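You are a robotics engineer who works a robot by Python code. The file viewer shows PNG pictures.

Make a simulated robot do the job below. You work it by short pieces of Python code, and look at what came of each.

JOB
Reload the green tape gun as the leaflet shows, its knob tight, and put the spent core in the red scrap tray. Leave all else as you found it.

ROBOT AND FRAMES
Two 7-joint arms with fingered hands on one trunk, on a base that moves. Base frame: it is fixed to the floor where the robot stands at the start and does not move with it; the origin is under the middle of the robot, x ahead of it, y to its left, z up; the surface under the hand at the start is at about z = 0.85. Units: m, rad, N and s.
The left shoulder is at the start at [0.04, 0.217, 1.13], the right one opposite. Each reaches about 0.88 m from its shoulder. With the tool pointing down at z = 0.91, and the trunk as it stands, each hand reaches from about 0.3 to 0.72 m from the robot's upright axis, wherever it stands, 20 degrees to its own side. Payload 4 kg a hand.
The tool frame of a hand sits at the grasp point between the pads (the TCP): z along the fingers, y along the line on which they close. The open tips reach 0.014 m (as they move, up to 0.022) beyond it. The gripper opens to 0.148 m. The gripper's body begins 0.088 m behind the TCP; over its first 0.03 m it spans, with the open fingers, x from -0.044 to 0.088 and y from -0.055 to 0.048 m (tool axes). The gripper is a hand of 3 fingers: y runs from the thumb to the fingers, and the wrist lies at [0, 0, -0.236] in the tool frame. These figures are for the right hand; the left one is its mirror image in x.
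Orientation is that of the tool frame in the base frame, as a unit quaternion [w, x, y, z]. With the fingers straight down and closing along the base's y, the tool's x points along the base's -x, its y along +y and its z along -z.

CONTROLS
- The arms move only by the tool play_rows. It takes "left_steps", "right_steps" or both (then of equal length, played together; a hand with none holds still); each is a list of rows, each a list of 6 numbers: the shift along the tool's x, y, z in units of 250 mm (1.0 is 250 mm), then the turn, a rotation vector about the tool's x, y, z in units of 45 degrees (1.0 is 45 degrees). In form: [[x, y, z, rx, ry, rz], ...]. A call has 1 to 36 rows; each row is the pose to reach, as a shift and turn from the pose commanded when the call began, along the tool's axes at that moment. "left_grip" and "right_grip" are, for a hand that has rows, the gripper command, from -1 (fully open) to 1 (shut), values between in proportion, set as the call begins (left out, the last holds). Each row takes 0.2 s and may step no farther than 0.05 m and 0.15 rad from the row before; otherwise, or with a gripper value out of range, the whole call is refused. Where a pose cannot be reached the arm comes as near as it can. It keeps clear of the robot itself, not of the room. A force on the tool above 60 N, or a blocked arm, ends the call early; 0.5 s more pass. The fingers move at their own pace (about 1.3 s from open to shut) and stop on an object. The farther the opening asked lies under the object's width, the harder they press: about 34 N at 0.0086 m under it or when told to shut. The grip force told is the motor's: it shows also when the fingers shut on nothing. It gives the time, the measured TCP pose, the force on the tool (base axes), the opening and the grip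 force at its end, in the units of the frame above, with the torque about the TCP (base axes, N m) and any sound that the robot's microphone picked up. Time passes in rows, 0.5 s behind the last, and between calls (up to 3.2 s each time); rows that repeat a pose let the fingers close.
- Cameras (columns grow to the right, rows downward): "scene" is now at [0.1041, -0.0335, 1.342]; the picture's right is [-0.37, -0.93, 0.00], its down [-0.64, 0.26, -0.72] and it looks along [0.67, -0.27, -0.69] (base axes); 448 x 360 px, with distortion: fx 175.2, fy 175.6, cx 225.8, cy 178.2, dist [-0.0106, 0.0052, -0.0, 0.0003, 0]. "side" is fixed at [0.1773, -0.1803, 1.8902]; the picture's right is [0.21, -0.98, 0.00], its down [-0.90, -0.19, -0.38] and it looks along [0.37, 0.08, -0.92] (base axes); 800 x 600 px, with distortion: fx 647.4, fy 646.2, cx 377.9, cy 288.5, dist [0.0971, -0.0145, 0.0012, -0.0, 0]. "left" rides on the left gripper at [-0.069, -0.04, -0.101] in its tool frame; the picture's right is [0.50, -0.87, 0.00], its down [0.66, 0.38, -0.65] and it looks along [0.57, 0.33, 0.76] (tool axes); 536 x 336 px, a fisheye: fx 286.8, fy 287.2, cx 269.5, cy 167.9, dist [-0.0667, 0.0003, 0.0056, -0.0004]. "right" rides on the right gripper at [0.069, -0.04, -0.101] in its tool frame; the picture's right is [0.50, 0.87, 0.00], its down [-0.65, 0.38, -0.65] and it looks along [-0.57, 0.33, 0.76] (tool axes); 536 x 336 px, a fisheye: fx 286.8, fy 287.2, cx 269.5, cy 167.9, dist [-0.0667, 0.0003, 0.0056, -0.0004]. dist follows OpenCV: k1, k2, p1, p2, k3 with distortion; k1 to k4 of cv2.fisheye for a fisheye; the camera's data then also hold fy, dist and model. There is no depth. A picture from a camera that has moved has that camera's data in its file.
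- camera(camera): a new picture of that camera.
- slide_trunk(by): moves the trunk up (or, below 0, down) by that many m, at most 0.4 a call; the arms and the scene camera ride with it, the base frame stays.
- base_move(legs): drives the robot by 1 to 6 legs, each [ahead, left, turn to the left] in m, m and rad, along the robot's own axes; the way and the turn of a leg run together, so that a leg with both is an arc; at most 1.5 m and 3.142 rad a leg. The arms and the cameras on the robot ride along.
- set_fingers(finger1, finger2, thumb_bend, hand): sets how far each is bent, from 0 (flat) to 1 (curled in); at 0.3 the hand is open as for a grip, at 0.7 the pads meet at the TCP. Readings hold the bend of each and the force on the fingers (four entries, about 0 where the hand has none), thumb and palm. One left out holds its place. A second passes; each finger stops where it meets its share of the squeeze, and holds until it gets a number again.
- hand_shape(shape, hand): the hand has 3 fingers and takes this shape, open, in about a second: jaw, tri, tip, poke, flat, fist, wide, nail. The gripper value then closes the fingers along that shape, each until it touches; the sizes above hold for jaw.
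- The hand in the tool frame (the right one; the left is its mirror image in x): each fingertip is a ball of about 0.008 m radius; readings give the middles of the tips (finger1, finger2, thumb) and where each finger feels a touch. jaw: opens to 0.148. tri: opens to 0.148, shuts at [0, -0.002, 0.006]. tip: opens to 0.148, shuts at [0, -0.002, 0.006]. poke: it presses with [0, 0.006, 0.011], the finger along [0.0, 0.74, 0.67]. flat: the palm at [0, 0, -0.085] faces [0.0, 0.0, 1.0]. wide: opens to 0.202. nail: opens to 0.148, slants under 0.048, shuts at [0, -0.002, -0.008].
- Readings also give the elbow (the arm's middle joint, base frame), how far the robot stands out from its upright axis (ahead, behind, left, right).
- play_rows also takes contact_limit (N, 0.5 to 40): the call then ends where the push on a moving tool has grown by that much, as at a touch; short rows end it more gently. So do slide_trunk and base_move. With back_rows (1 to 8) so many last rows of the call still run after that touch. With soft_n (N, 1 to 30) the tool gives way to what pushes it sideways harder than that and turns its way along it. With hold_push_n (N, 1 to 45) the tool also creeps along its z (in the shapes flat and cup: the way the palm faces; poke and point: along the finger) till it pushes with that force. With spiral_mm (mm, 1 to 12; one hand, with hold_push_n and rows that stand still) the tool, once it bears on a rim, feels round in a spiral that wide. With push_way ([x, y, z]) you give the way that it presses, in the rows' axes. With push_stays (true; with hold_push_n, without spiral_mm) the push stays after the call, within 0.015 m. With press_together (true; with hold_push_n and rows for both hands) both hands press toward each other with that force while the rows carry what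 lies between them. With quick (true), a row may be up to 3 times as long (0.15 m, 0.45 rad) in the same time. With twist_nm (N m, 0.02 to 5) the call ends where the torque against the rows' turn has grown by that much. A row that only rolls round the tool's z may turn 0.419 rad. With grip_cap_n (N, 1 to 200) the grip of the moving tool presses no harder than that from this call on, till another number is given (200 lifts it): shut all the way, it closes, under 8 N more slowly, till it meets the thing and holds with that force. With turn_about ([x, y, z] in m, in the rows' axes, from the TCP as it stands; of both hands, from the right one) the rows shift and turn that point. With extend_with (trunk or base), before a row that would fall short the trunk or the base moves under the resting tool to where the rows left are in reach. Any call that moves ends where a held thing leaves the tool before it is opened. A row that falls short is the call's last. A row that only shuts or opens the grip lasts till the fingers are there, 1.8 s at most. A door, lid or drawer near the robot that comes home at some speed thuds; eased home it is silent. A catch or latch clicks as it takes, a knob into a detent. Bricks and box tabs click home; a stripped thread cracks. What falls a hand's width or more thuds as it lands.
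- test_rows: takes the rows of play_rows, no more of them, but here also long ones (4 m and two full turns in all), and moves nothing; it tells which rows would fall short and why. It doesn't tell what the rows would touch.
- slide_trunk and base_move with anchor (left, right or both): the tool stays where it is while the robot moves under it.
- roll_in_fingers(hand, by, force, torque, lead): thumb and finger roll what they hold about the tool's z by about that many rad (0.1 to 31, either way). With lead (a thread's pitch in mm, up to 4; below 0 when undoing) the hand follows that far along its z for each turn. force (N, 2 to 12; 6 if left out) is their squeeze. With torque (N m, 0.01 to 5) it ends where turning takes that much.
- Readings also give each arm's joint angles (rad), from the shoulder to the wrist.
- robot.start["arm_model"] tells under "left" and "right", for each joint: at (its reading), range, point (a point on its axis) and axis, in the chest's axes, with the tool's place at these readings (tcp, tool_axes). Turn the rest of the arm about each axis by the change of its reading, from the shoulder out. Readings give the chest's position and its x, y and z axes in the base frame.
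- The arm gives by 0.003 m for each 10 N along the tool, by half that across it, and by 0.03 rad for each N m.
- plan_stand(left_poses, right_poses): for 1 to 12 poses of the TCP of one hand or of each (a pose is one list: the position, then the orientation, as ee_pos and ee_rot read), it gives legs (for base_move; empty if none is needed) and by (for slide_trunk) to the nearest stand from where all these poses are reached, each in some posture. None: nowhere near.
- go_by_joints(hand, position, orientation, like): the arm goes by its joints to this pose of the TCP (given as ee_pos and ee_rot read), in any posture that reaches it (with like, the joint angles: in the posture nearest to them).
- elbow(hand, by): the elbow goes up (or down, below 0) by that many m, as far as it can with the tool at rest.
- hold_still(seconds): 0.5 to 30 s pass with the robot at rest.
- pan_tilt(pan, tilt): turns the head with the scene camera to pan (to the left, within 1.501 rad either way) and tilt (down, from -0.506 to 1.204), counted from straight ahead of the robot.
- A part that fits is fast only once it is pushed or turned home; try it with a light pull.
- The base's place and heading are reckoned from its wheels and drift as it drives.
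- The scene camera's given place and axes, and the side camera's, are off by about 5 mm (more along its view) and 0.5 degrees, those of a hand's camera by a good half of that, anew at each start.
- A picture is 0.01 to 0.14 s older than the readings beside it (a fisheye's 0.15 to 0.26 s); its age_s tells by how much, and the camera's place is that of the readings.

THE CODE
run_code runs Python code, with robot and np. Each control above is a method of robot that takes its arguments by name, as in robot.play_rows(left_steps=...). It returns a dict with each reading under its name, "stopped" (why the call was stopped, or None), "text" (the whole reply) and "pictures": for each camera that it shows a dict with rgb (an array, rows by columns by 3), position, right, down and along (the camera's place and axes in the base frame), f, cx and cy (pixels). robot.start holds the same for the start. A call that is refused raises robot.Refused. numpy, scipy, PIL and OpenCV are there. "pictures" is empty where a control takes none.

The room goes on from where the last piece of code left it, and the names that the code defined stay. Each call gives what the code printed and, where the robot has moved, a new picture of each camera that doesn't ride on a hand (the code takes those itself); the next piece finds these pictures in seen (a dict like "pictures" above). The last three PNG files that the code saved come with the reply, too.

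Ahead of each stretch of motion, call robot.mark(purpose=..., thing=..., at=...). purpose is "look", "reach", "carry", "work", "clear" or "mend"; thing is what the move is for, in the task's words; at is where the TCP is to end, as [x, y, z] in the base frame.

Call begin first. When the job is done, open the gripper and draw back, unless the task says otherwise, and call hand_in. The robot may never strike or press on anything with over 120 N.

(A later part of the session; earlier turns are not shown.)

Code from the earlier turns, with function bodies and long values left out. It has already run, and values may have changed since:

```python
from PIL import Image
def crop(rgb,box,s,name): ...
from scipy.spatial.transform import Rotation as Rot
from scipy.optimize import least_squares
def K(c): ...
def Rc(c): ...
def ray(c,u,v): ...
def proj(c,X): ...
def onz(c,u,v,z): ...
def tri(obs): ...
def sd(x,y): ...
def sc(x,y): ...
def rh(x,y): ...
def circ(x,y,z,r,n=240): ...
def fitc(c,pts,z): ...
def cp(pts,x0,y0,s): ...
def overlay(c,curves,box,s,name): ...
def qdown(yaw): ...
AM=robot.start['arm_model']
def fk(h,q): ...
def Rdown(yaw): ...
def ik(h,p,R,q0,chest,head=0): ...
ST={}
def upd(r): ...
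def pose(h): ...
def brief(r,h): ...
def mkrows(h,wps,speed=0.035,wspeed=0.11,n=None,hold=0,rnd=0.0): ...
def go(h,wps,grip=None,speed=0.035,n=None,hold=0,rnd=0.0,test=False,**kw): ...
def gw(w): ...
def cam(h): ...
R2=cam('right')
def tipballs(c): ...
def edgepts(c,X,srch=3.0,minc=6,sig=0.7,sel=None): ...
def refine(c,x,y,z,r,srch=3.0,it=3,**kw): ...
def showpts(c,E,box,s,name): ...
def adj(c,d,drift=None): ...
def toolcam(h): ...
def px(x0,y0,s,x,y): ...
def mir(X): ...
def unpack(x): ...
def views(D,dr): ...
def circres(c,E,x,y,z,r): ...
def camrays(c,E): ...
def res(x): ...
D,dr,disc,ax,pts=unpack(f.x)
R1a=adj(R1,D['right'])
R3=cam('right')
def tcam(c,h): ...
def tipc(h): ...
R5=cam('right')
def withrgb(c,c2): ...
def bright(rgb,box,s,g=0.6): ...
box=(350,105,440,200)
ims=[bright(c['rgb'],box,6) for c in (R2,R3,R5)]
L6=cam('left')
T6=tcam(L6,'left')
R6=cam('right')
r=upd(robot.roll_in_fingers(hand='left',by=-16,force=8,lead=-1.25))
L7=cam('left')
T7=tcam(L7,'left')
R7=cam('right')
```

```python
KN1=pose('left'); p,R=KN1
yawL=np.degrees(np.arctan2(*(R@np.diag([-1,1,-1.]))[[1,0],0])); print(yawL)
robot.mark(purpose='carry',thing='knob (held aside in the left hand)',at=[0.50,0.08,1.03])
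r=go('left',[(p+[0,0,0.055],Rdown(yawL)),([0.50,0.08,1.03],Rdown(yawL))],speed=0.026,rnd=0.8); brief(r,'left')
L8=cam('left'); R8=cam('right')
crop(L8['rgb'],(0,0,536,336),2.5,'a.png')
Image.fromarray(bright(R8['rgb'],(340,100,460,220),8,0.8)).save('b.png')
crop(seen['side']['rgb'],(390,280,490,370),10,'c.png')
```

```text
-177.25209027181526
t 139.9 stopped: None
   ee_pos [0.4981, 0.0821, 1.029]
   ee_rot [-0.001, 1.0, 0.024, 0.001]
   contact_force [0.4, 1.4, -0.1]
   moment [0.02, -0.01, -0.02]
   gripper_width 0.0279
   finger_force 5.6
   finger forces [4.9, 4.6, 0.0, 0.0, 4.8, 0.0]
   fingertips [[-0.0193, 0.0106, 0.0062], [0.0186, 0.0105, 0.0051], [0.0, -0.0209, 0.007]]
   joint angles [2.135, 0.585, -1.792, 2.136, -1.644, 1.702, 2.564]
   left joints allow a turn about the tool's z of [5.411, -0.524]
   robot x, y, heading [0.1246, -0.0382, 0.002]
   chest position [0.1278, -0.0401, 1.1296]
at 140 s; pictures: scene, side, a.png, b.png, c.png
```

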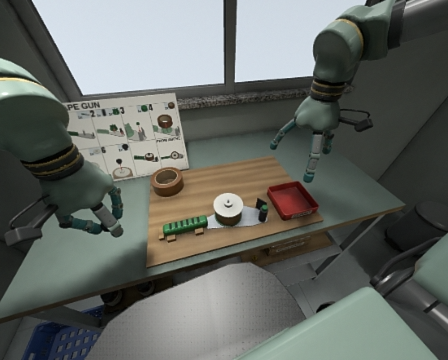

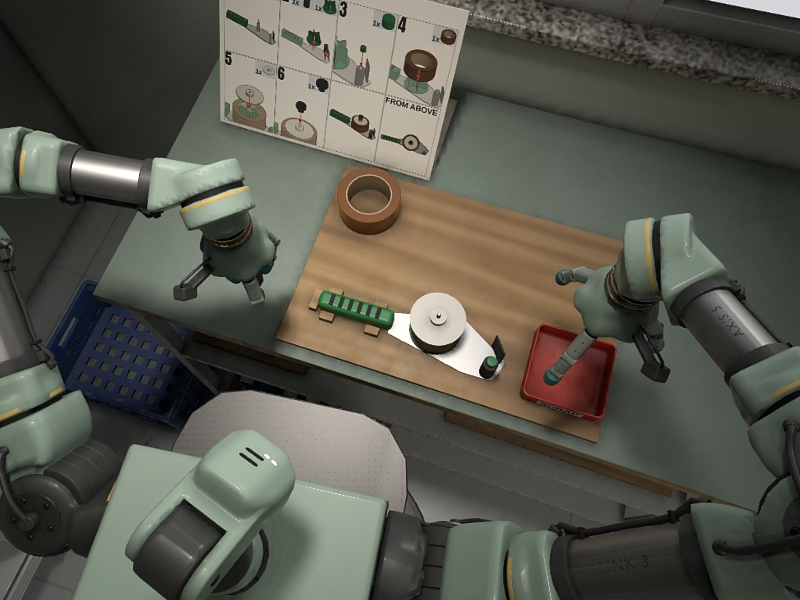

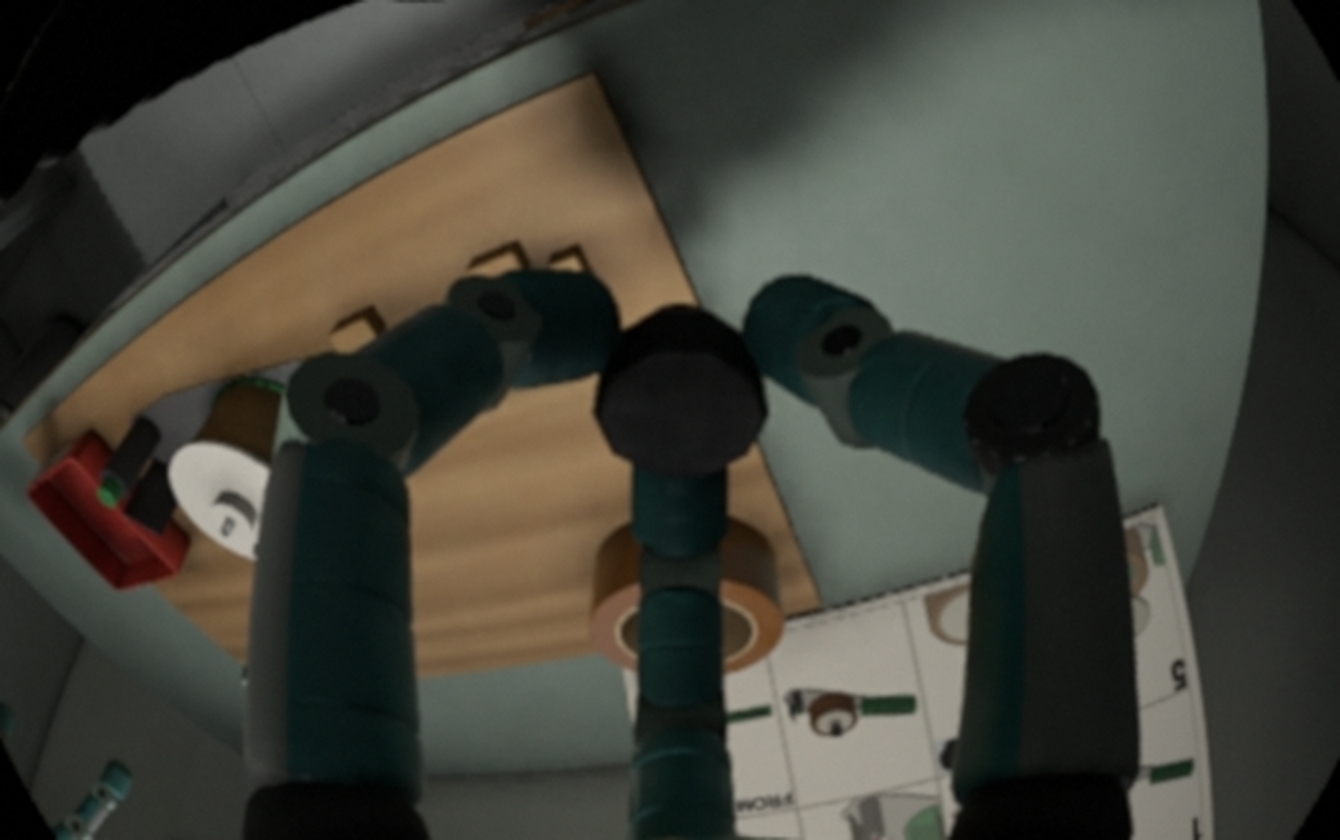

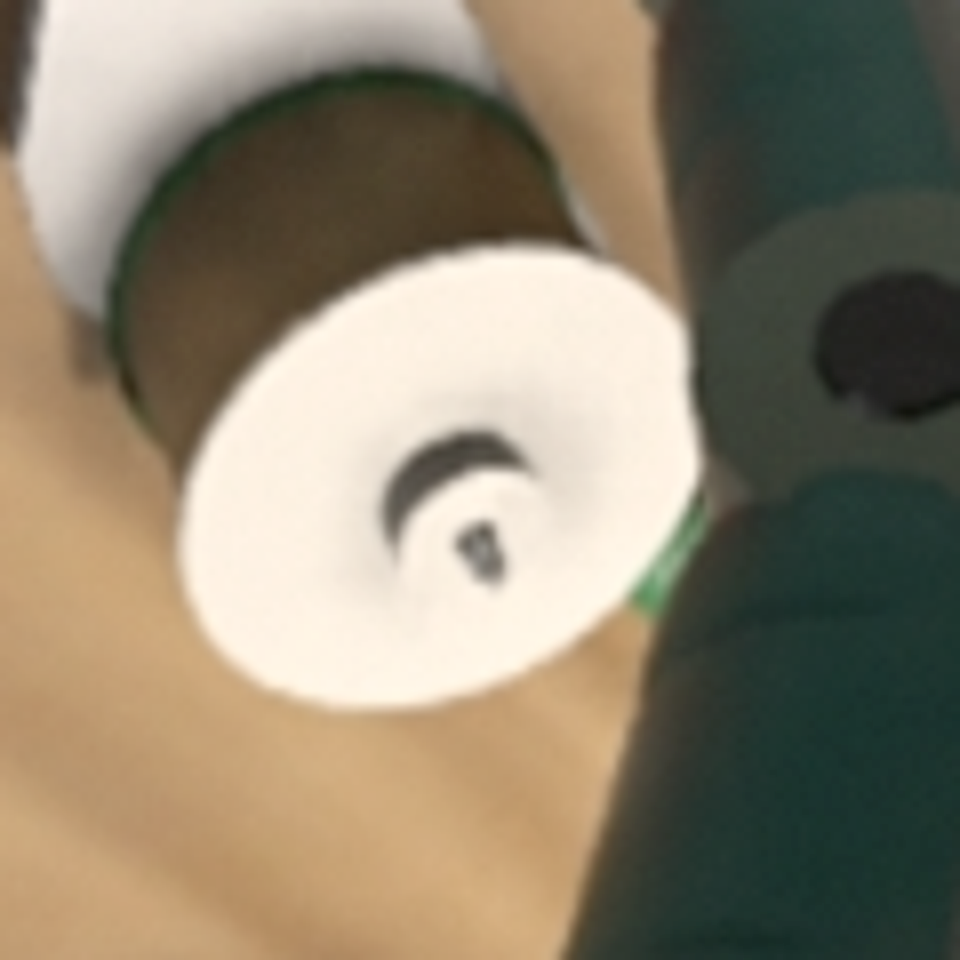

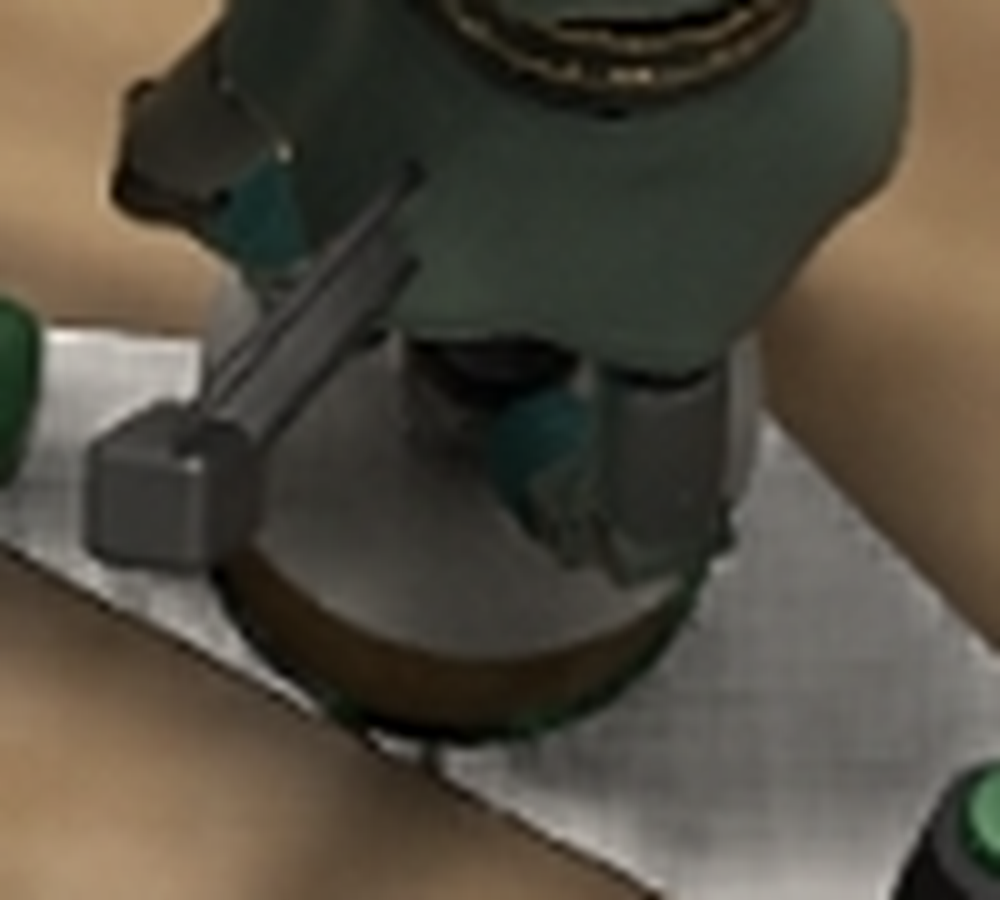

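```python
YR=25
ch=np.array(ST['chest position'])
q1,e,el=ik('right',[0.533,-0.197,1.05],Rdown(YR),np.array([1.8,0.6,-1.5,1.95,-2.0,2.0,1.7]),ch); print(q1,e,el)
robot.mark(purpose='reach',thing='flange disc of the tape gun',at=[0.533,-0.197,0.925])
r=upd(robot.hand_shape(shape='nail',hand='right'))
try:
    r=upd(robot.go_by_joints(hand='right',position=[0.533,-0.197,1.05],orientation=qdown(YR),like=[float(x) for x in q1])); brief(r,'right')
except robot.Refused as ex: print('refused',ex)
R9=cam('right'); crop(R9['rgb'],(0,0,536,336),2.5,'a.png')
```

```text
[ 1.9025  0.6705 -1.487   1.999  -1.9422  2.1322  1.766 ] 6.122367845290131e-07 [ 0.4503 -0.4587  1.2338]
refused it found no way there; nothing moved
at 141 s; pictures: scene, side, a.png
```

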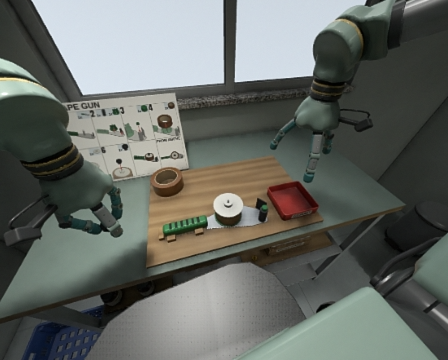

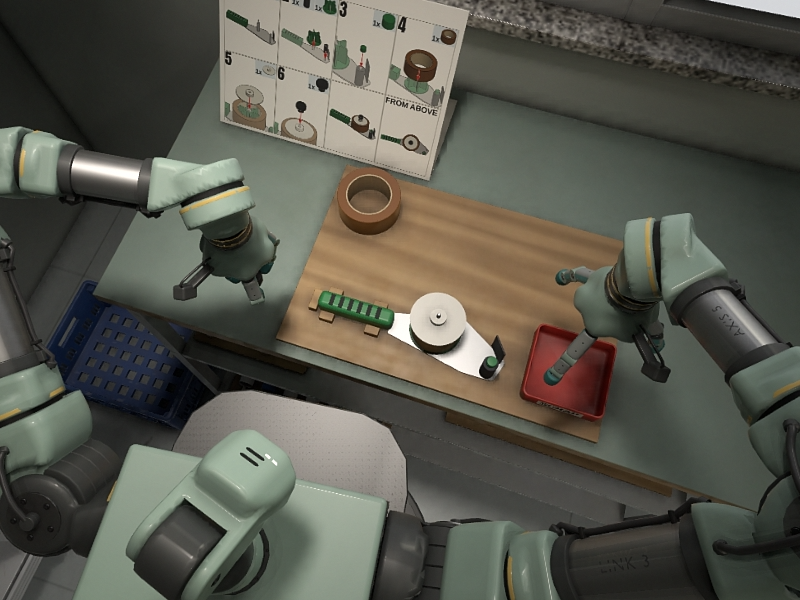

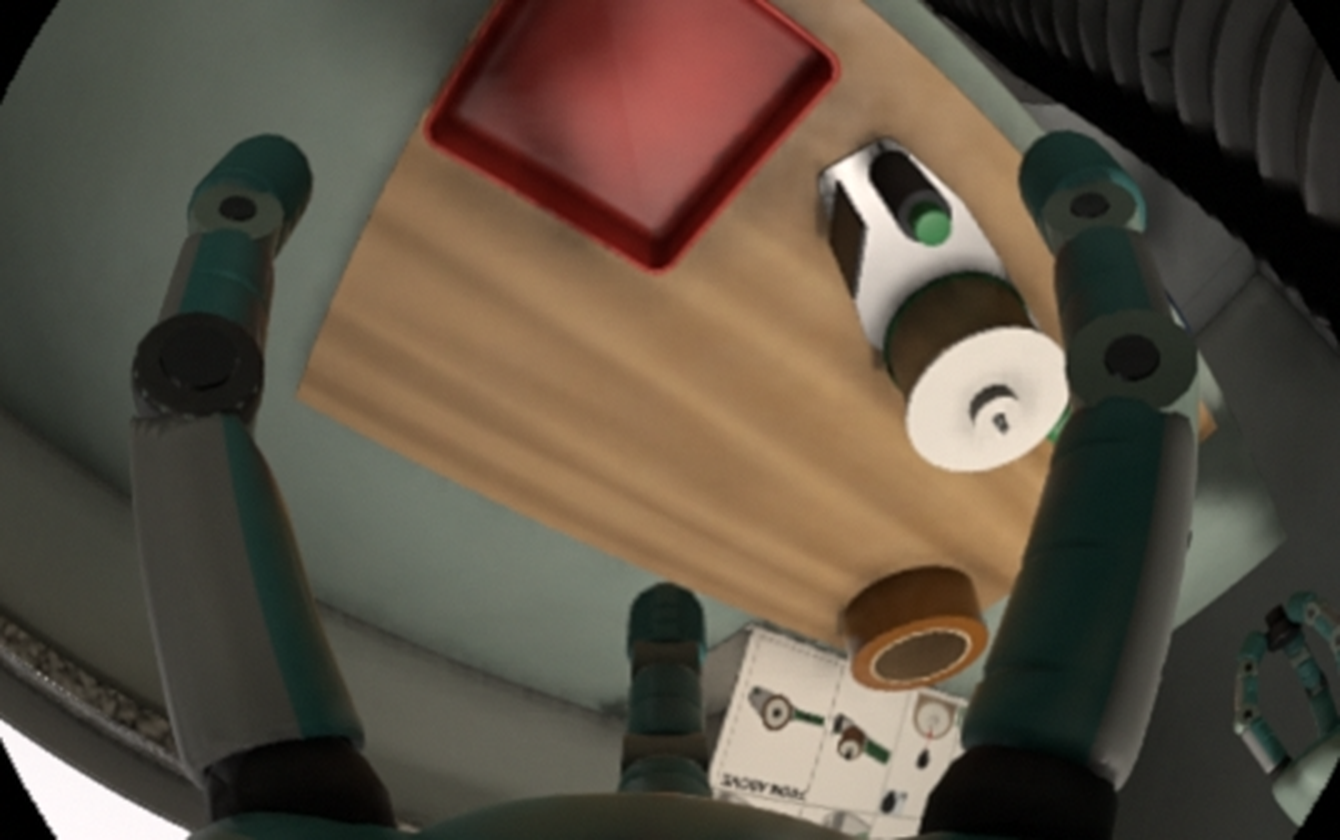

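```python
qr=np.array(ST['right_joint angles']); ch=np.array(ST['chest position'])
def ikq1(h,p,R,q0,ch,j0):
    pc=np.array(p)-ch; lo,hi=np.array(AM[h]['range']).T
    def f(q):
        a,b,_=fk(h,q); return np.r_[(a-pc)*10,Rot.from_matrix(b@R.T).as_rotvec(),0.05*(q[0]-j0)]
    s=least_squares(f,np.clip(q0,lo+.1,hi-.1),bounds=(lo+.05,hi-.05)); return s.x,np.linalg.norm(fk(h,s.x)[0]-pc)
tipsopen=np.array(ST['right_fingertips'])
def pathinfo(qa,qb):
    Z=[];dev=[];Tz=[]
    a0=fk('right',qa)[0]; a1=fk('right',qb)[0]; u=(a1-a0)/np.linalg.norm(a1-a0)
    for s in np.linspace(0,1,31):
        a,b,_=fk('right',qa+(qb-qa)*s); Z.append(a[2]); t=np.clip((a-a0)@u,0,np.linalg.norm(a1-a0)); dev.append(np.linalg.norm(a-a0-t*u)); Tz.append((a+ch+tipsopen@b.T)[:,2].min()-0.008)
    return round(min(a0[2],a1[2])-min(Z),3),round(max(dev),3),round(min(Tz),3)
for z in (1.0,1.03,1.07,1.12):
    q=np.array([1.8,0.6,-1.5,1.95,-2.0,2.0,1.7])
    for j0 in (1.0,1.3,1.6,1.9,2.2,2.5,2.8):
        qq,e=ikq1('right',[0.533,-0.197,z],Rdown(YR),q,ch,j0); print(z,qq.round(2),round(e,4),pathinfo(qr,qq))
```

```text
1.0 [ 1.43  0.59 -1.01  2.07 -2.68  2.81  1.36] 0.0 (np.float64(0.067), np.float64(0.144), np.float64(0.895))
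1.0 [ 1.43  0.59 -1.01  2.07 -2.68  2.81  1.36] 0.0 (np.float64(0.067), np.float64(0.144), np.float64(0.895))
1.0 [ 1.6   0.66 -1.24  2.07 -2.26  2.37  1.69] 0.0 (np.float64(0.057), np.float64(0.125), np.float64(0.896))
1.0 [ 1.9   0.69 -1.65  2.07 -1.89  1.91  1.89] 0.0 (np.float64(0.047), np.float64(0.109), np.float64(0.896))
1.0 [ 2.2   0.62 -2.05  2.07 -1.59  1.51  1.95] 0.0 (np.float64(0.04), np.float64(0.099), np.float64(0.893))
1.0 [ 2.5   0.39 -2.52  2.07 -1.14  1.05  1.85] 0.0 (np.float64(0.032), np.float64(0.087), np.float64(0.891))
1.0 [ 2.5   0.39 -2.52  2.07 -1.14  1.05  1.85] 0.0 (np.float64(0.032), np.float64(0.087), np.float64(0.891))
1.03 [ 1.52  0.59 -1.03  2.03 -2.61  2.81  1.37] 0.0 (np.float64(0.079), np.float64(0.132), np.float64(0.91))
1.03 [ 1.52  0.59 -1.03  2.03 -2.61  2.81  1.37] 0.0 (np.float64(0.079), np.float64(0.132), np.float64(0.91))
1.03 [ 1.6   0.62 -1.14  2.03 -2.37  2.57  1.56] 0.0 (np.float64(0.073), np.float64(0.12), np.float64(0.911))
1.03 [ 1.9   0.68 -1.55  2.03 -1.92  2.04  1.82] 0.0 (np.float64(0.061), np.float64(0.102), np.float64(0.912))
1.03 [ 2.2   0.63 -1.96  2.03 -1.6   1.65  1.89] 0.0 (np.float64(0.055), np.float64(0.093), np.float64(0.909))
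1.03 [ 2.5   0.45 -2.4   2.03 -1.21  1.23  1.81] 0.0 (np.float64(0.049), np.float64(0.082), np.float64(0.905))
1.03 [ 2.56  0.38 -2.52  2.03 -1.08  1.12  1.75] 0.0 (np.float64(0.048), np.float64(0.08), np.float64(0.905))
1.07 [ 1.64  0.59 -1.06  1.97 -2.52  2.81  1.36] 0.0 (np.float64(0.097), np.float64(0.121), np.float64(0.929))
1.07 [ 1.64  0.59 -1.06  1.97 -2.52  2.81  1.36] 0.0 (np.float64(0.097), np.float64(0.121), np.float64(0.929))
1.07 [ 1.64  0.59 -1.06  1.97 -2.52  2.81  1.36] 0.0 (np.float64(0.097), np.float64(0.121), np.float64(0.929))
1.07 [ 1.9   0.66 -1.42  1.97 -1.98  2.23  1.71] 0.0 (np.float64(0.082), np.float64(0.099), np.float64(0.931))
1.07 [ 2.2   0.64 -1.83  1.97 -1.63  1.83  1.8 ] 0.0 (np.float64(0.076), np.float64(0.09), np.float64(0.928))
1.07 [ 2.5   0.51 -2.27  1.97 -1.27  1.44  1.75] 0.0 (np.float64(0.074), np.float64(0.081), np.float64(0.923))
1.07 [ 2.64  0.37 -2.52  1.97 -1.01  1.23  1.63] 0.0 (np.float64(0.073), np.float64(0.079), np.float64(0.92))
1.12 [ 1.8   0.58 -1.11  1.87 -2.42  2.81  1.32] 0.0001 (np.float64(0.072), np.float64(0.113), np.float64(0.949))
1.12 [ 1.8   0.58 -1.11  1.87 -2.42  2.81  1.32] 0.0 (np.float64(0.072), np.float64(0.113), np.float64(0.949))
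1.12 [ 1.8   0.58 -1.12  1.87 -2.42  2.81  1.32] 0.0 (np.float64(0.072), np.float64(0.113), np.float64(0.949))
1.12 [ 1.9   0.61 -1.26  1.87 -2.15  2.53  1.51] 0.0 (np.float64(0.065), np.float64(0.102), np.float64(0.95))
1.12 [ 2.2   0.63 -1.69  1.87 -1.7   2.05  1.67] 0.0 (np.float64(0.057), np.float64(0.09), np.float64(0.949))
1.12 [ 2.5   0.54 -2.14  1.87 -1.33  1.68  1.65] 0.0 (np.float64(0.056), np.float64(0.082), np.float64(0.942))
1.12 [ 2.72  0.36 -2.52  1.87 -0.96  1.39  1.49] 0.0 (np.float64(0.059), np.float64(0.082), np.float64(0.934))
at 141 s; pictures: none, as the robot has not moved
```

```python
def pathinfo2(qa,qb,tips):
    for s in np.linspace(0,1,9):
        a,b,pp=fk('right',qa+(qb-qa)*s); print('   ',round(s,2),(a+ch).round(3),'tilt',round(np.degrees(np.arccos(-b[2,2]))),'low',round((a+ch+tips@b.T)[:,2].min()-0.008,3),'elbow',(pp[3]+ch).round(2))
for zt in (0.96,1.0):
    qa,e,_=ik('right',[0.503,-0.416,zt],Rdown(YR),qr,ch); print('tray',zt,qa.round(2),e)
    for tgt in ([0.74,-0.04,1.0],[0.72,-0.07,1.03],[0.68,-0.15,1.02]):
        for j0 in (1.8,2.0):
            qq,e=ikq1('right',tgt,Rdown(YR),np.array([1.8,0.0,-1.7,0.8,-1.9,2.0,1.2]),ch,j0); print('  ',tgt,qq.round(2),round(e,4),pathinfo(qa,qq))
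qq,e=ikq1('right',[0.74,-0.04,1.0],Rdown(YR),np.array([1.8,0.0,-1.7,0.8,-1.9,2.0,1.2]),ch,1.8); pathinfo2(qa,qq,tipsopen)
for p in ([0.533,-0.197,0.99],[0.533,-0.197,0.92],[0.533,-0.197,0.895],[0.62,-0.36,0.87],[0.58,-0.3,0.87],[0.65,-0.3,0.87]):
    print(p,ik('right',p,Rdown(YR),qr,ch)[:2])
    go('right',[(np.array(p)+[0,0,0.06],Rdown(YR)),(p,Rdown(YR))],test=True)
```

```text
tray 0.96 [-0.44  2.27  0.18  2.09 -1.44  1.17  1.43] 1.1043909718442978e-06
   [0.74, -0.04, 1.0] [ 1.8  -0.05 -1.73  0.71 -1.95  2.    1.22] 0.0 (np.float64(0.178), np.float64(0.198), np.float64(0.715))
   [0.74, -0.04, 1.0] [ 2.   -0.17 -2.46  0.71 -1.06  1.67  1.2 ] 0.0 (np.float64(0.195), np.float64(0.211), np.float64(0.689))
   [0.72, -0.07, 1.03] [ 1.8   0.09 -1.56  0.94 -2.15  2.15  1.25] 0.0 (np.float64(0.137), np.float64(0.167), np.float64(0.762))
   [0.72, -0.07, 1.03] [ 2.    0.04 -2.06  0.94 -1.51  1.79  1.34] 0.0 (np.float64(0.141), np.float64(0.163), np.float64(0.747))
   [0.68, -0.15, 1.02] [ 1.8   0.38 -1.56  1.35 -2.1   2.11  1.4 ] 0.0 (np.float64(0.099), np.float64(0.118), np.float64(0.804))
   [0.68, -0.15, 1.02] [ 2.    0.35 -1.93  1.35 -1.68  1.78  1.49] 0.0 (np.float64(0.1), np.float64(0.118), np.float64(0.795))
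tray 1.0 [-0.35  2.29  0.19  2.06 -1.38  1.27  1.33] 1.0517392146065128e-06
   [0.74, -0.04, 1.0] [ 1.8  -0.05 -1.73  0.71 -1.95  2.    1.22] 0.0 (np.float64(0.194), np.float64(0.205), np.float64(0.738))
   [0.74, -0.04, 1.0] [ 2.   -0.17 -2.46  0.71 -1.06  1.67  1.2 ] 0.0 (np.float64(0.208), np.float64(0.209), np.float64(0.713))
   [0.72, -0.07, 1.03] [ 1.8   0.09 -1.56  0.94 -2.15  2.15  1.25] 0.0 (np.float64(0.153), np.float64(0.176), np.float64(0.783))
   [0.72, -0.07, 1.03] [ 2.    0.04 -2.06  0.94 -1.51  1.79  1.34] 0.0 (np.float64(0.156), np.float64(0.168), np.float64(0.77))
   [0.68, -0.15, 1.02] [ 1.8   0.38 -1.56  1.35 -2.1   2.11  1.4 ] 0.0 (np.float64(0.119), np.float64(0.129), np.float64(0.823))
   [0.68, -0.15, 1.02] [ 2.    0.35 -1.93  1.35 -1.68  1.78  1.49] 0.0 (np.float64(0.118), np.float64(0.125), np.float64(0.815))
code24:4: RuntimeWarning: invalid value encountered in arccos
  a,b,pp=fk('right',qa+(qb-qa)*s); print('   ',round(s,2),(a+ch).round(3),'tilt',round(np.degrees(np.arccos(-b[2,2]))),'low',round((a+ch+tips@b.T)[:,2].min()-0.008,3),'elbow',(pp[3]+ch).round(2))
Traceback (most recent call last):
  File "code24", line 10, in <module>
    qq,e=ikq1('right',[0.74,-0.04,1.0],Rdown(YR),np.array([1.8,0.0,-1.7,0.8,-1.9,2.0,1.2]),ch,1.8); pathinfo2(qa,qq,tipsopen)
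                                                                                                    ~~~~~~~~~^^^^^^^^^^^^^^^^
  File "code24", line 4, in pathinfo2
    a,b,pp=fk('right',qa+(qb-qa)*s); print('   ',round(s,2),(a+ch).round(3),'tilt',round(np.degrees(np.arccos(-b[2,2]))),'low',round((a+ch+tips@b.T)[:,2].min()-0.008,3),'elbow',(pp[3]+ch).round(2))
                                                                                   ~~~~~^^^^^^^^^^^^^^^^^^^^^^^^^^^^^^^^
ValueError: cannot convert float NaN to integer
at 141 s; pictures: none, as the robot has not moved
```

```python
best=[]
for x in (0.46,0.50,0.533):
  for y in (-0.2,-0.25,-0.3,-0.35):
    for z in (1.03,1.06,1.10,1.14):
      for j0 in (2.0,2.25,2.5):
        qq,e=ikq1('right',[x,y,z],Rdown(YR),np.array([2.1,0.7,-1.8,2.0,-1.7,1.8,1.7]),ch,j0)
        if e<1e-3:
            s,dv,low=pathinfo(qr,qq)
            if s<0.046 and low>0.935: best.append((x,y,z,j0,float(s),float(dv),float(low),qq.round(2)))
for b in best: print(b)
```

```text
(0.46, -0.2, 1.1, 2.25, 0.043, 0.079, 0.963, array([ 2.25,  0.71, -1.67,  2.16, -1.57,  1.92,  1.94]))
(0.46, -0.2, 1.1, 2.5, 0.042, 0.075, 0.959, array([ 2.5 ,  0.66, -2.  ,  2.16, -1.36,  1.65,  1.91]))
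(0.46, -0.2, 1.14, 2.0, 0.034, 0.085, 0.978, array([ 2.  ,  0.66, -1.22,  2.06, -1.89,  2.45,  1.77]))
(0.46, -0.2, 1.14, 2.25, 0.029, 0.079, 0.978, array([ 2.25,  0.69, -1.56,  2.06, -1.61,  2.11,  1.83]))
(0.46, -0.2, 1.14, 2.5, 0.028, 0.076, 0.974, array([ 2.5 ,  0.66, -1.9 ,  2.07, -1.39,  1.83,  1.81]))
(0.46, -0.25, 1.1, 2.25, 0.045, 0.091, 0.965, array([ 2.25,  0.85, -1.67,  2.17, -1.65,  2.04,  1.78]))
(0.46, -0.25, 1.14, 2.0, 0.032, 0.097, 0.985, array([ 2.  ,  0.8 , -1.22,  2.08, -1.97,  2.55,  1.57]))
(0.46, -0.25, 1.14, 2.25, 0.029, 0.091, 0.981, array([ 2.25,  0.83, -1.56,  2.08, -1.7 ,  2.22,  1.67]))
(0.46, -0.25, 1.14, 2.5, 0.031, 0.088, 0.974, array([ 2.5 ,  0.8 , -1.9 ,  2.08, -1.49,  1.96,  1.68]))
(0.46, -0.3, 1.03, 2.0, 0.042, 0.115, 0.939, array([ 2.  ,  1.04, -1.58,  2.29, -1.87,  2.09,  1.7 ]))
(0.46, -0.3, 1.1, 2.0, 0.045, 0.109, 0.976, array([ 2.  ,  0.98, -1.35,  2.16, -1.95,  2.43,  1.51]))
(0.46, -0.3, 1.14, 2.0, 0.031, 0.114, 0.992, array([ 2.  ,  0.93, -1.22,  2.07, -2.1 ,  2.7 ,  1.32]))
(0.46, -0.3, 1.14, 2.25, 0.03, 0.106, 0.985, array([ 2.25,  0.96, -1.56,  2.07, -1.82,  2.36,  1.46]))
(0.46, -0.3, 1.14, 2.5, 0.034, 0.102, 0.975, array([ 2.5 ,  0.93, -1.9 ,  2.07, -1.62,  2.11,  1.5 ]))
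(0.46, -0.35, 1.03, 2.0, 0.041, 0.128, 0.945, array([ 2.  ,  1.18, -1.58,  2.26, -1.96,  2.2 ,  1.48]))
(0.46, -0.35, 1.1, 2.0, 0.044, 0.128, 0.983, array([ 2.  ,  1.11, -1.35,  2.13, -2.09,  2.56,  1.25]))
(0.46, -0.35, 1.14, 2.0, 0.031, 0.135, 0.998, array([ 2.05,  1.06, -1.3 ,  2.04, -2.24,  2.81,  1.04]))
(0.46, -0.35, 1.14, 2.25, 0.032, 0.126, 0.989, array([ 2.25,  1.07, -1.56,  2.04, -1.98,  2.53,  1.21]))
(0.46, -0.35, 1.14, 2.5, 0.037, 0.121, 0.977, array([ 2.5 ,  1.05, -1.89,  2.04, -1.78,  2.29,  1.29]))
(0.5, -0.2, 1.14, 2.0, 0.045, 0.092, 0.967, array([ 2.  ,  0.64, -1.3 ,  1.94, -1.98,  2.46,  1.62]))
(0.5, -0.2, 1.14, 2.25, 0.04, 0.085, 0.966, array([ 2.25,  0.66, -1.65,  1.94, -1.66,  2.1 ,  1.71]))
(0.5, -0.2, 1.14, 2.5, 0.04, 0.08, 0.961, array([ 2.5 ,  0.61, -2.  ,  1.94, -1.39,  1.8 ,  1.7 ]))
(0.5, -0.25, 1.14, 2.0, 0.044, 0.103, 0.973, array([ 2.  ,  0.77, -1.3 ,  1.95, -2.06,  2.56,  1.44]))
(0.5, -0.25, 1.14, 2.25, 0.041, 0.096, 0.968, array([ 2.25,  0.79, -1.65,  1.95, -1.74,  2.2 ,  1.56]))
(0.5, -0.25, 1.14, 2.5, 0.043, 0.091, 0.96, array([ 2.5 ,  0.74, -2.  ,  1.95, -1.49,  1.92,  1.58]))
(0.5, -0.3, 1.14, 2.0, 0.042, 0.119, 0.98, array([ 2.  ,  0.89, -1.3 ,  1.94, -2.19,  2.69,  1.21]))
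(0.5, -0.3, 1.14, 2.25, 0.042, 0.11, 0.972, array([ 2.25,  0.9 , -1.65,  1.94, -1.86,  2.33,  1.38]))
(0.5, -0.35, 1.14, 2.0, 0.042, 0.14, 0.987, array([ 2.02,  1.  , -1.33,  1.91, -2.33,  2.81,  0.95]))
(0.5, -0.35, 1.14, 2.25, 0.044, 0.128, 0.975, array([ 2.25,  1.01, -1.65,  1.91, -2.  ,  2.47,  1.15]))
at 141 s; pictures: none, as the robot has not moved
```

```python
tgt=[0.47,-0.21,1.115]
qq,e=ikq1('right',tgt,Rdown(YR),np.array([2.1,0.7,-1.8,2.0,-1.7,1.8,1.7]),ch,2.2); print(qq,pathinfo(qr,qq))
robot.mark(purpose='reach',thing='flange disc of the tape gun',at=tgt)
try:
    r=upd(robot.go_by_joints(hand='right',position=tgt,orientation=qdown(YR),like=[float(x) for x in qq])); brief(r,'right')
    R9=cam('right'); crop(R9['rgb'],(0,0,536,336),2.5,'a.png')
except robot.Refused as ex: print('refused',ex)
```

```text
[ 2.2     0.7286 -1.5845  2.099  -1.6534  2.0673  1.8373] (np.float64(0.041), np.float64(0.083), np.float64(0.967))
refused it found no way there; nothing moved
at 141 s; pictures: scene, side
```

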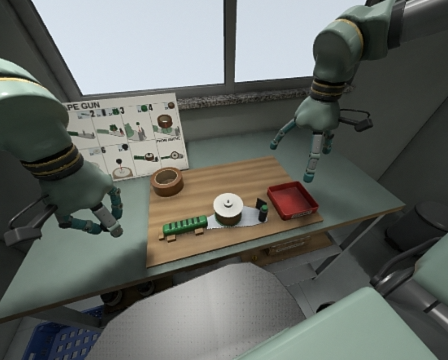

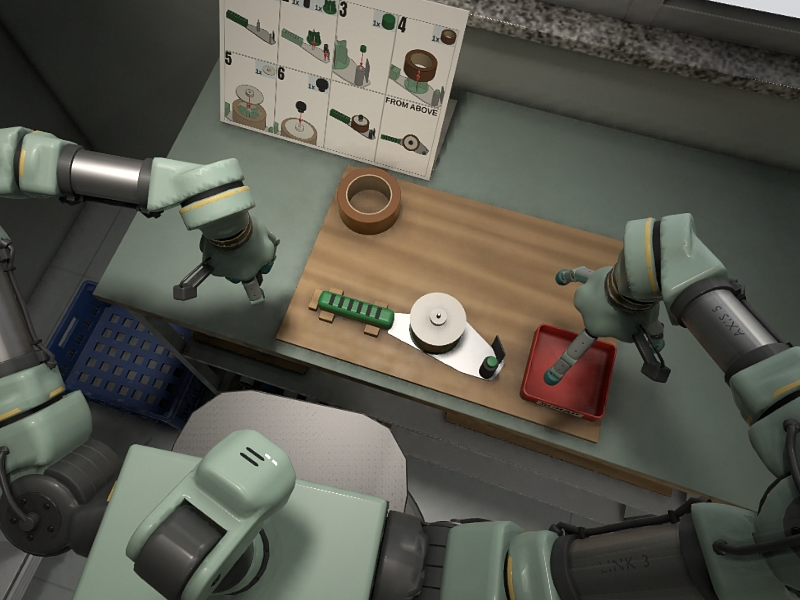

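```python
done=False
for tgt,j0 in [([0.50,-0.25,1.14],2.2),([0.47,-0.22,1.14],2.2),([0.46,-0.26,1.14],2.1),([0.50,-0.25,1.18],2.2),([0.47,-0.3,1.15],2.2),([0.47,-0.22,1.18],2.2),([0.47,-0.3,1.2],2.3)]:
    qq,e=ikq1('right',tgt,Rdown(YR),np.array([2.1,0.7,-1.8,2.0,-1.7,1.8,1.7]),ch,j0); print(tgt,qq,pathinfo(qr,qq))
    robot.mark(purpose='reach',thing='flange disc of the tape gun',at=tgt)
    try:
        r=upd(robot.go_by_joints(hand='right',position=tgt,orientation=qdown(YR),like=[float(x) for x in qq])); brief(r,'right'); done=True; break
    except robot.Refused as ex: print('refused',ex)
if done: R9=cam('right'); crop(R9['rgb'],(0,0,536,336),2.5,'a.png')
```

```text
[0.5, -0.25, 1.14] [ 2.2     0.7884 -1.576   1.9527 -1.797   2.2639  1.5514] (np.float64(0.041), np.float64(0.097), np.float64(0.97))
refused it found no way there; nothing moved
[0.47, -0.22, 1.14] [ 2.2     0.7404 -1.515   2.0435 -1.7045  2.2061  1.7369] (np.float64(0.032), np.float64(0.086), np.float64(0.977))
refused it found no way there; nothing moved
[0.46, -0.26, 1.14] [ 2.1     0.8438 -1.3591  2.0807 -1.8625  2.4264  1.5888] (np.float64(0.03), np.float64(0.097), np.float64(0.985))
t 147.1 stopped: None
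   ee_pos [0.4597, -0.2608, 1.1388]
   ee_rot [0.0, -0.215, 0.977, 0.003]
   contact_force [0.5, -0.6, 0.1]
   moment [-0.03, 0.01, 0.01]
   gripper_width 0.1477
   finger_force 0.0
   finger forces [0.0, 0.1, 0.0, 0.0, 0.0, 0.0]
   fingertips [[0.0715, 0.041, 0.0058], [-0.0714, 0.0406, 0.0061], [-0.0003, -0.0818, 0.0061]]
   joint angles [2.093, 0.843, -1.325, 2.089, -1.869, 2.452, 1.595]
   robot x, y, heading [0.1246, -0.0382, 0.002]
   chest position [0.127, -0.0406, 1.1279]
at 147 s; pictures: scene, side, a.png
```

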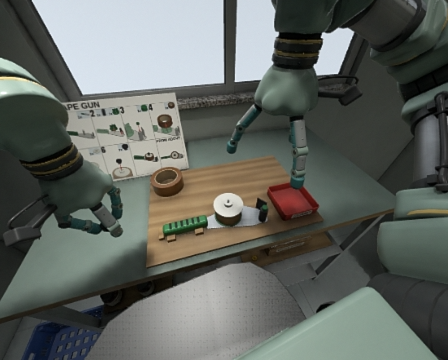

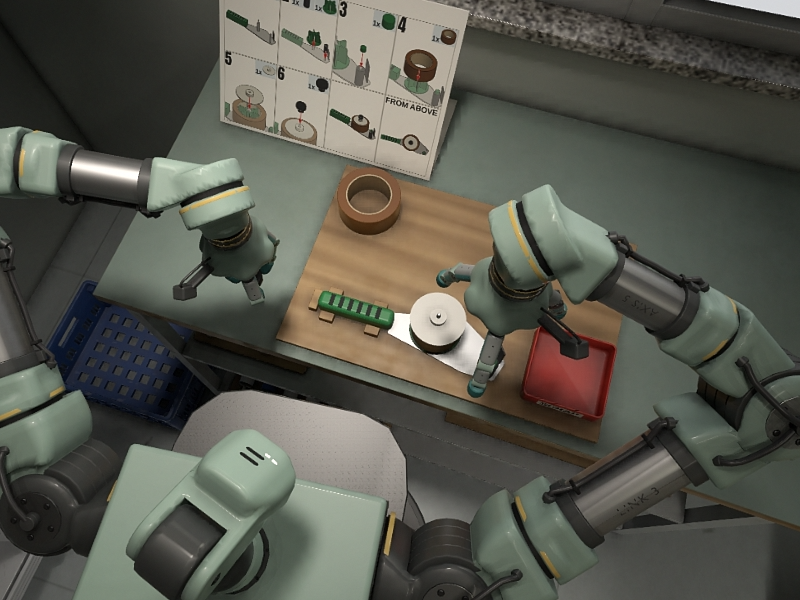

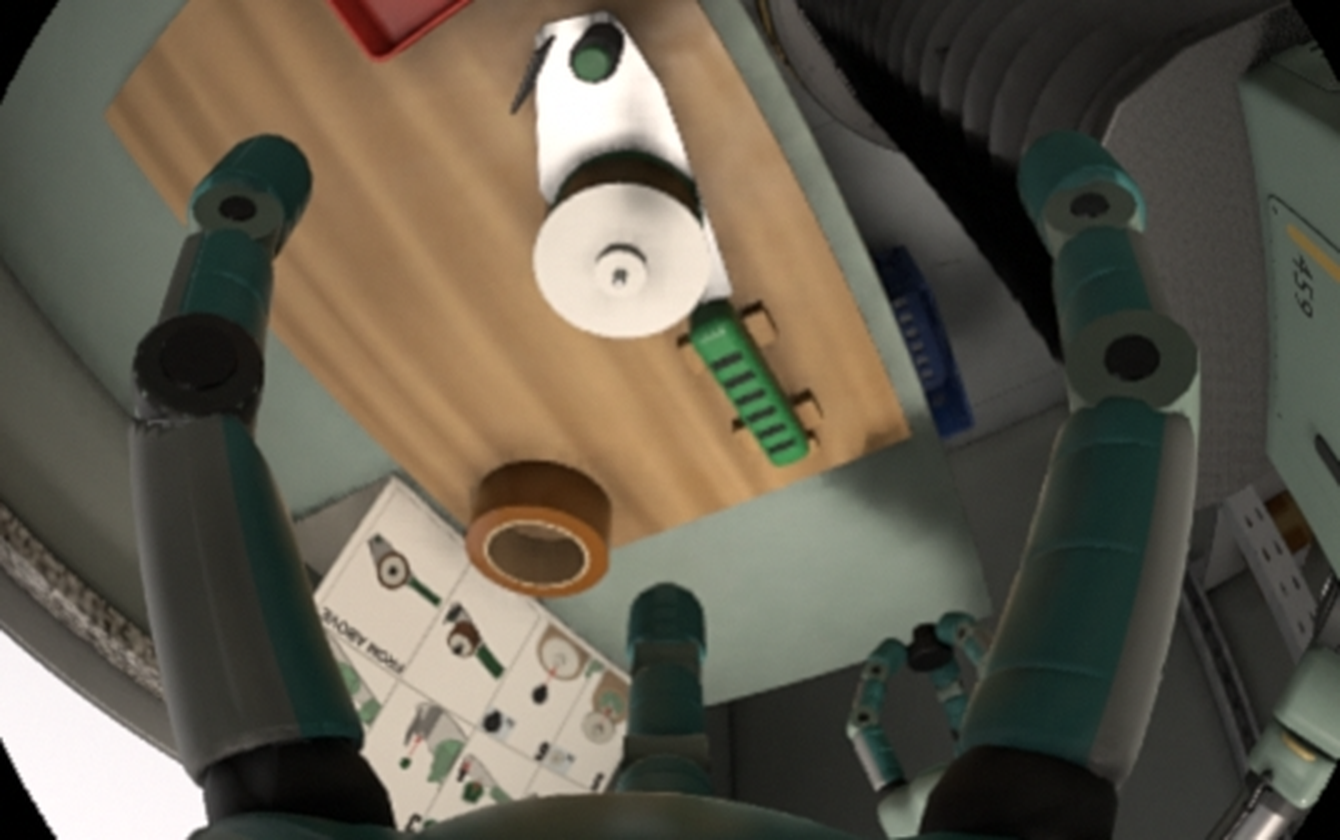

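```python
robot.mark(purpose='reach',thing='flange disc of the tape gun',at=[0.533,-0.196,0.925])
r=go('right',[([0.533,-0.196,0.957],Rdown(YR))],grip=gw(0.042),speed=0.03); brief(r,'right')
R10=cam('right'); T10=tcam(R10,'right')
print(R10['R'].T@(R10['position']-R10['tcp']))
for z in (0.033,0.037,0.041):
    p,E=refine(T10,0,0,z,0.045,srch=7,minc=3); print(z,p,len(E))
p,E=refine(T10,0,0,0.038,0.045,srch=7,minc=3)
overlay(T10,[circ(p[0],p[1],0.038,p[2],90),circ(p[0],p[1],0.038,0.013,60),circ(p[0],p[1],0.030,0.013,60),circ(p[0],p[1],0.023,0.003,30)]+tipballs(T10),(130,0,410,250),4.5,'a.png')
```

```text
t 149.4 stopped: None
   ee_pos [0.5315, -0.1958, 0.9605]
   ee_rot [-0.001, -0.216, 0.976, -0.001]
   contact_force [-0.5, 0.5, -0.4]
   moment [0.04, 0.02, 0.03]
   gripper_width 0.0451
   finger_force 0.1
   finger forces [0.1, 0.0, 0.1, 0.0, 0.0, 0.0]
   fingertips [[0.0242, 0.0144, -0.0087], [-0.024, 0.0137, -0.0078], [0.0001, -0.0308, -0.0082]]
   joint angles [1.663, 0.686, -1.45, 2.117, -2.128, 2.082, 1.873]
   right joints allow a turn about the tool's z of [1.571, -5.061]
   robot x, y, heading [0.1246, -0.0382, 0.002]
   chest position [0.1284, -0.0392, 1.1308]
[ 0.0668 -0.0387 -0.1011]
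0.033 [ 0.0018 -0.0028  0.0427] 63
0.037 [-0.0002 -0.0018  0.044 ] 62
0.041 [-0.0022 -0.0007  0.0452] 62
at 149 s; pictures: scene, side, a.png
```

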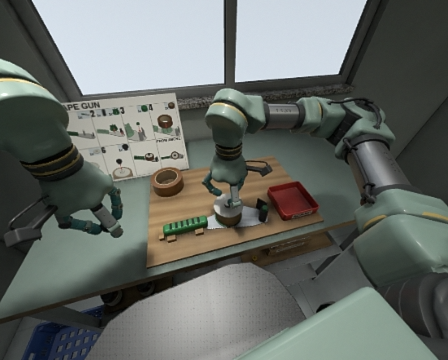

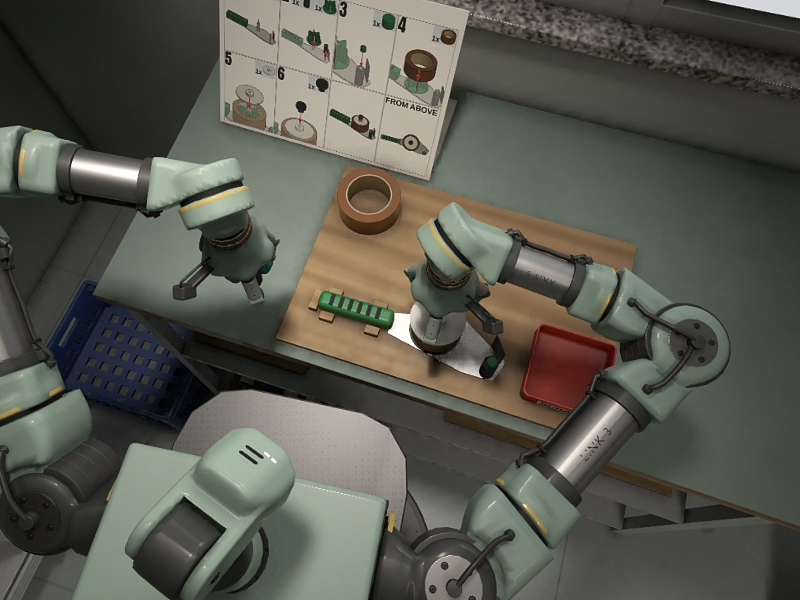

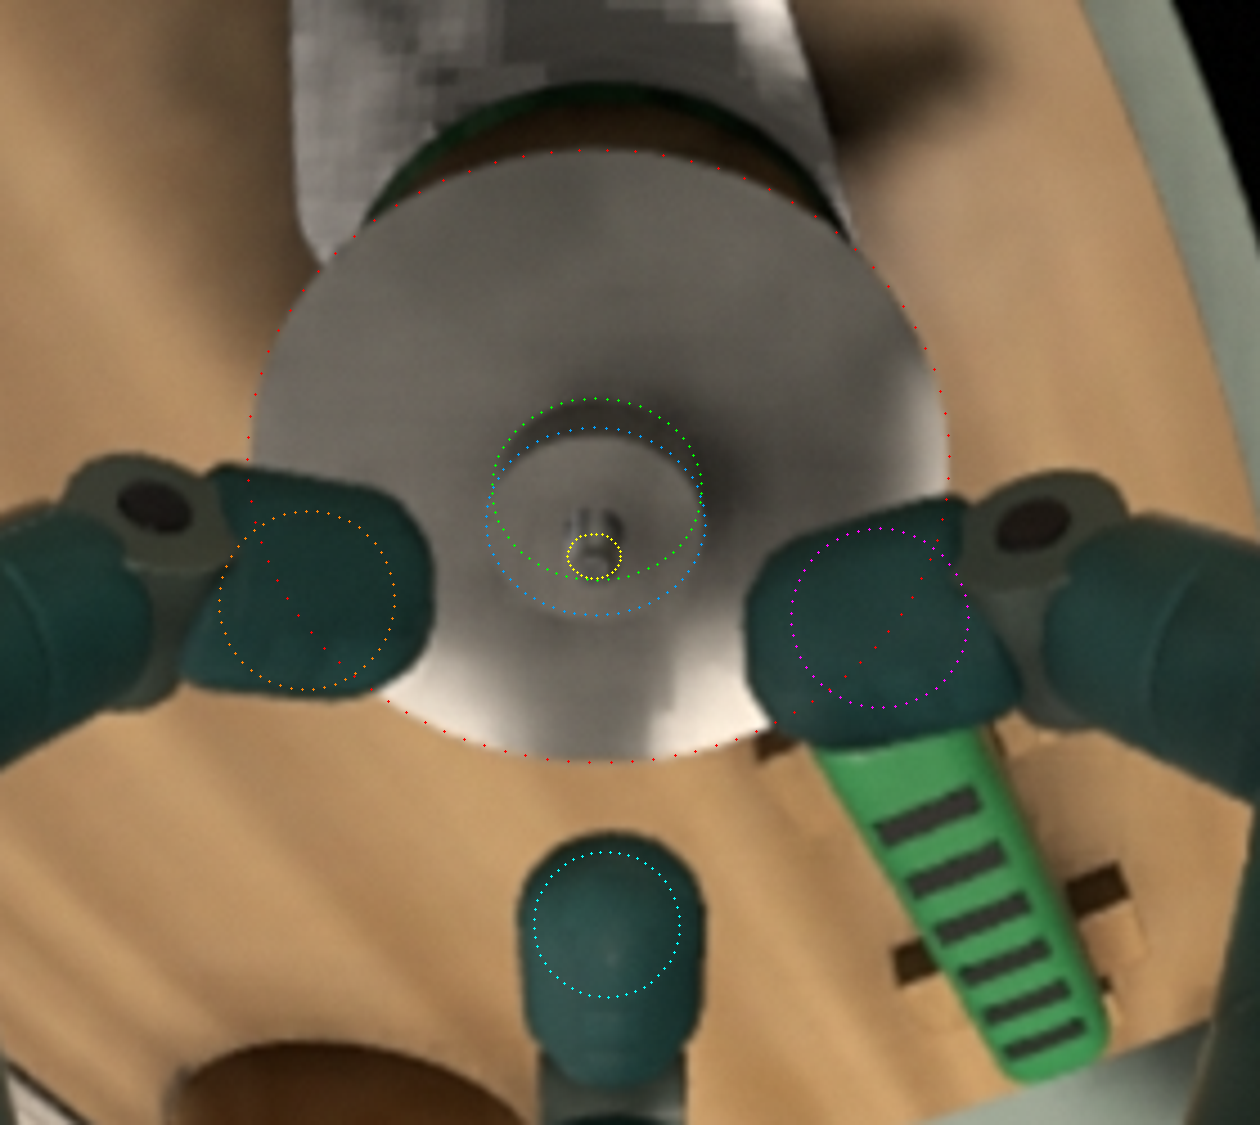

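```python
p,R=pose('right'); c=p+R@np.array([-0.002,-0.0008,0.0405]); print(c)
robot.mark(purpose='reach',thing='flange disc of the tape gun',at=[float(c[0]),float(c[1]),0.921])
r=go('right',[([c[0],c[1],0.94],Rdown(YR)),([c[0],c[1],0.915],Rdown(YR))],speed=0.008,contact_limit=3); brief(r,'right'); print(r.get('right_touch'))
R11=cam('right'); T11=tcam(R11,'right')
overlay(T11,[circ(0,0,0.001,0.045,90),circ(0,0,0.001,0.013,60),circ(0,0,-0.009,0.013,60)]+tipballs(T11),(130,30,410,280),4.5,'a.png')
```

```text
[ 0.5336 -0.1958  0.92  ]
t 151.9 stopped: stopped in row 8 (right hand): the force on the tool changed by as much as was asked; the commanded pose now lies on the row's line, as far along as the tool got
   ee_pos [0.5339, -0.1963, 0.9204]
   ee_rot [-0.001, -0.216, 0.976, -0.001]
   contact_force [0.0, 0.1, 2.5]
   moment [0.02, -0.02, -0.06]
   gripper_width 0.0419
   finger_force 0.1
   finger forces [0.8, 0.5, 0.1, 0.1, 0.2, 0.0]
   fingertips [[0.0249, 0.0148, -0.0083], [-0.0242, 0.0141, -0.0079], [-0.0002, -0.0289, -0.0078]]
   joint angles [1.58, 0.691, -1.482, 2.129, -2.192, 2.023, 1.902]
   right joints allow a turn about the tool's z of [1.571, -5.061]
   robot x, y, heading [0.1246, -0.0382, 0.002]
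   chest position [0.1285, -0.0392, 1.1307]
   stopped in row 8 (right hand) the force on the tool changed by as much as was asked; the commanded pose now lies on the row's line, as far along as the tool got
[[0.0222, 0.0104, 0.0002], [-0.0222, 0.0107, -0.0008], None]
at 152 s; pictures: scene, side, a.png
```

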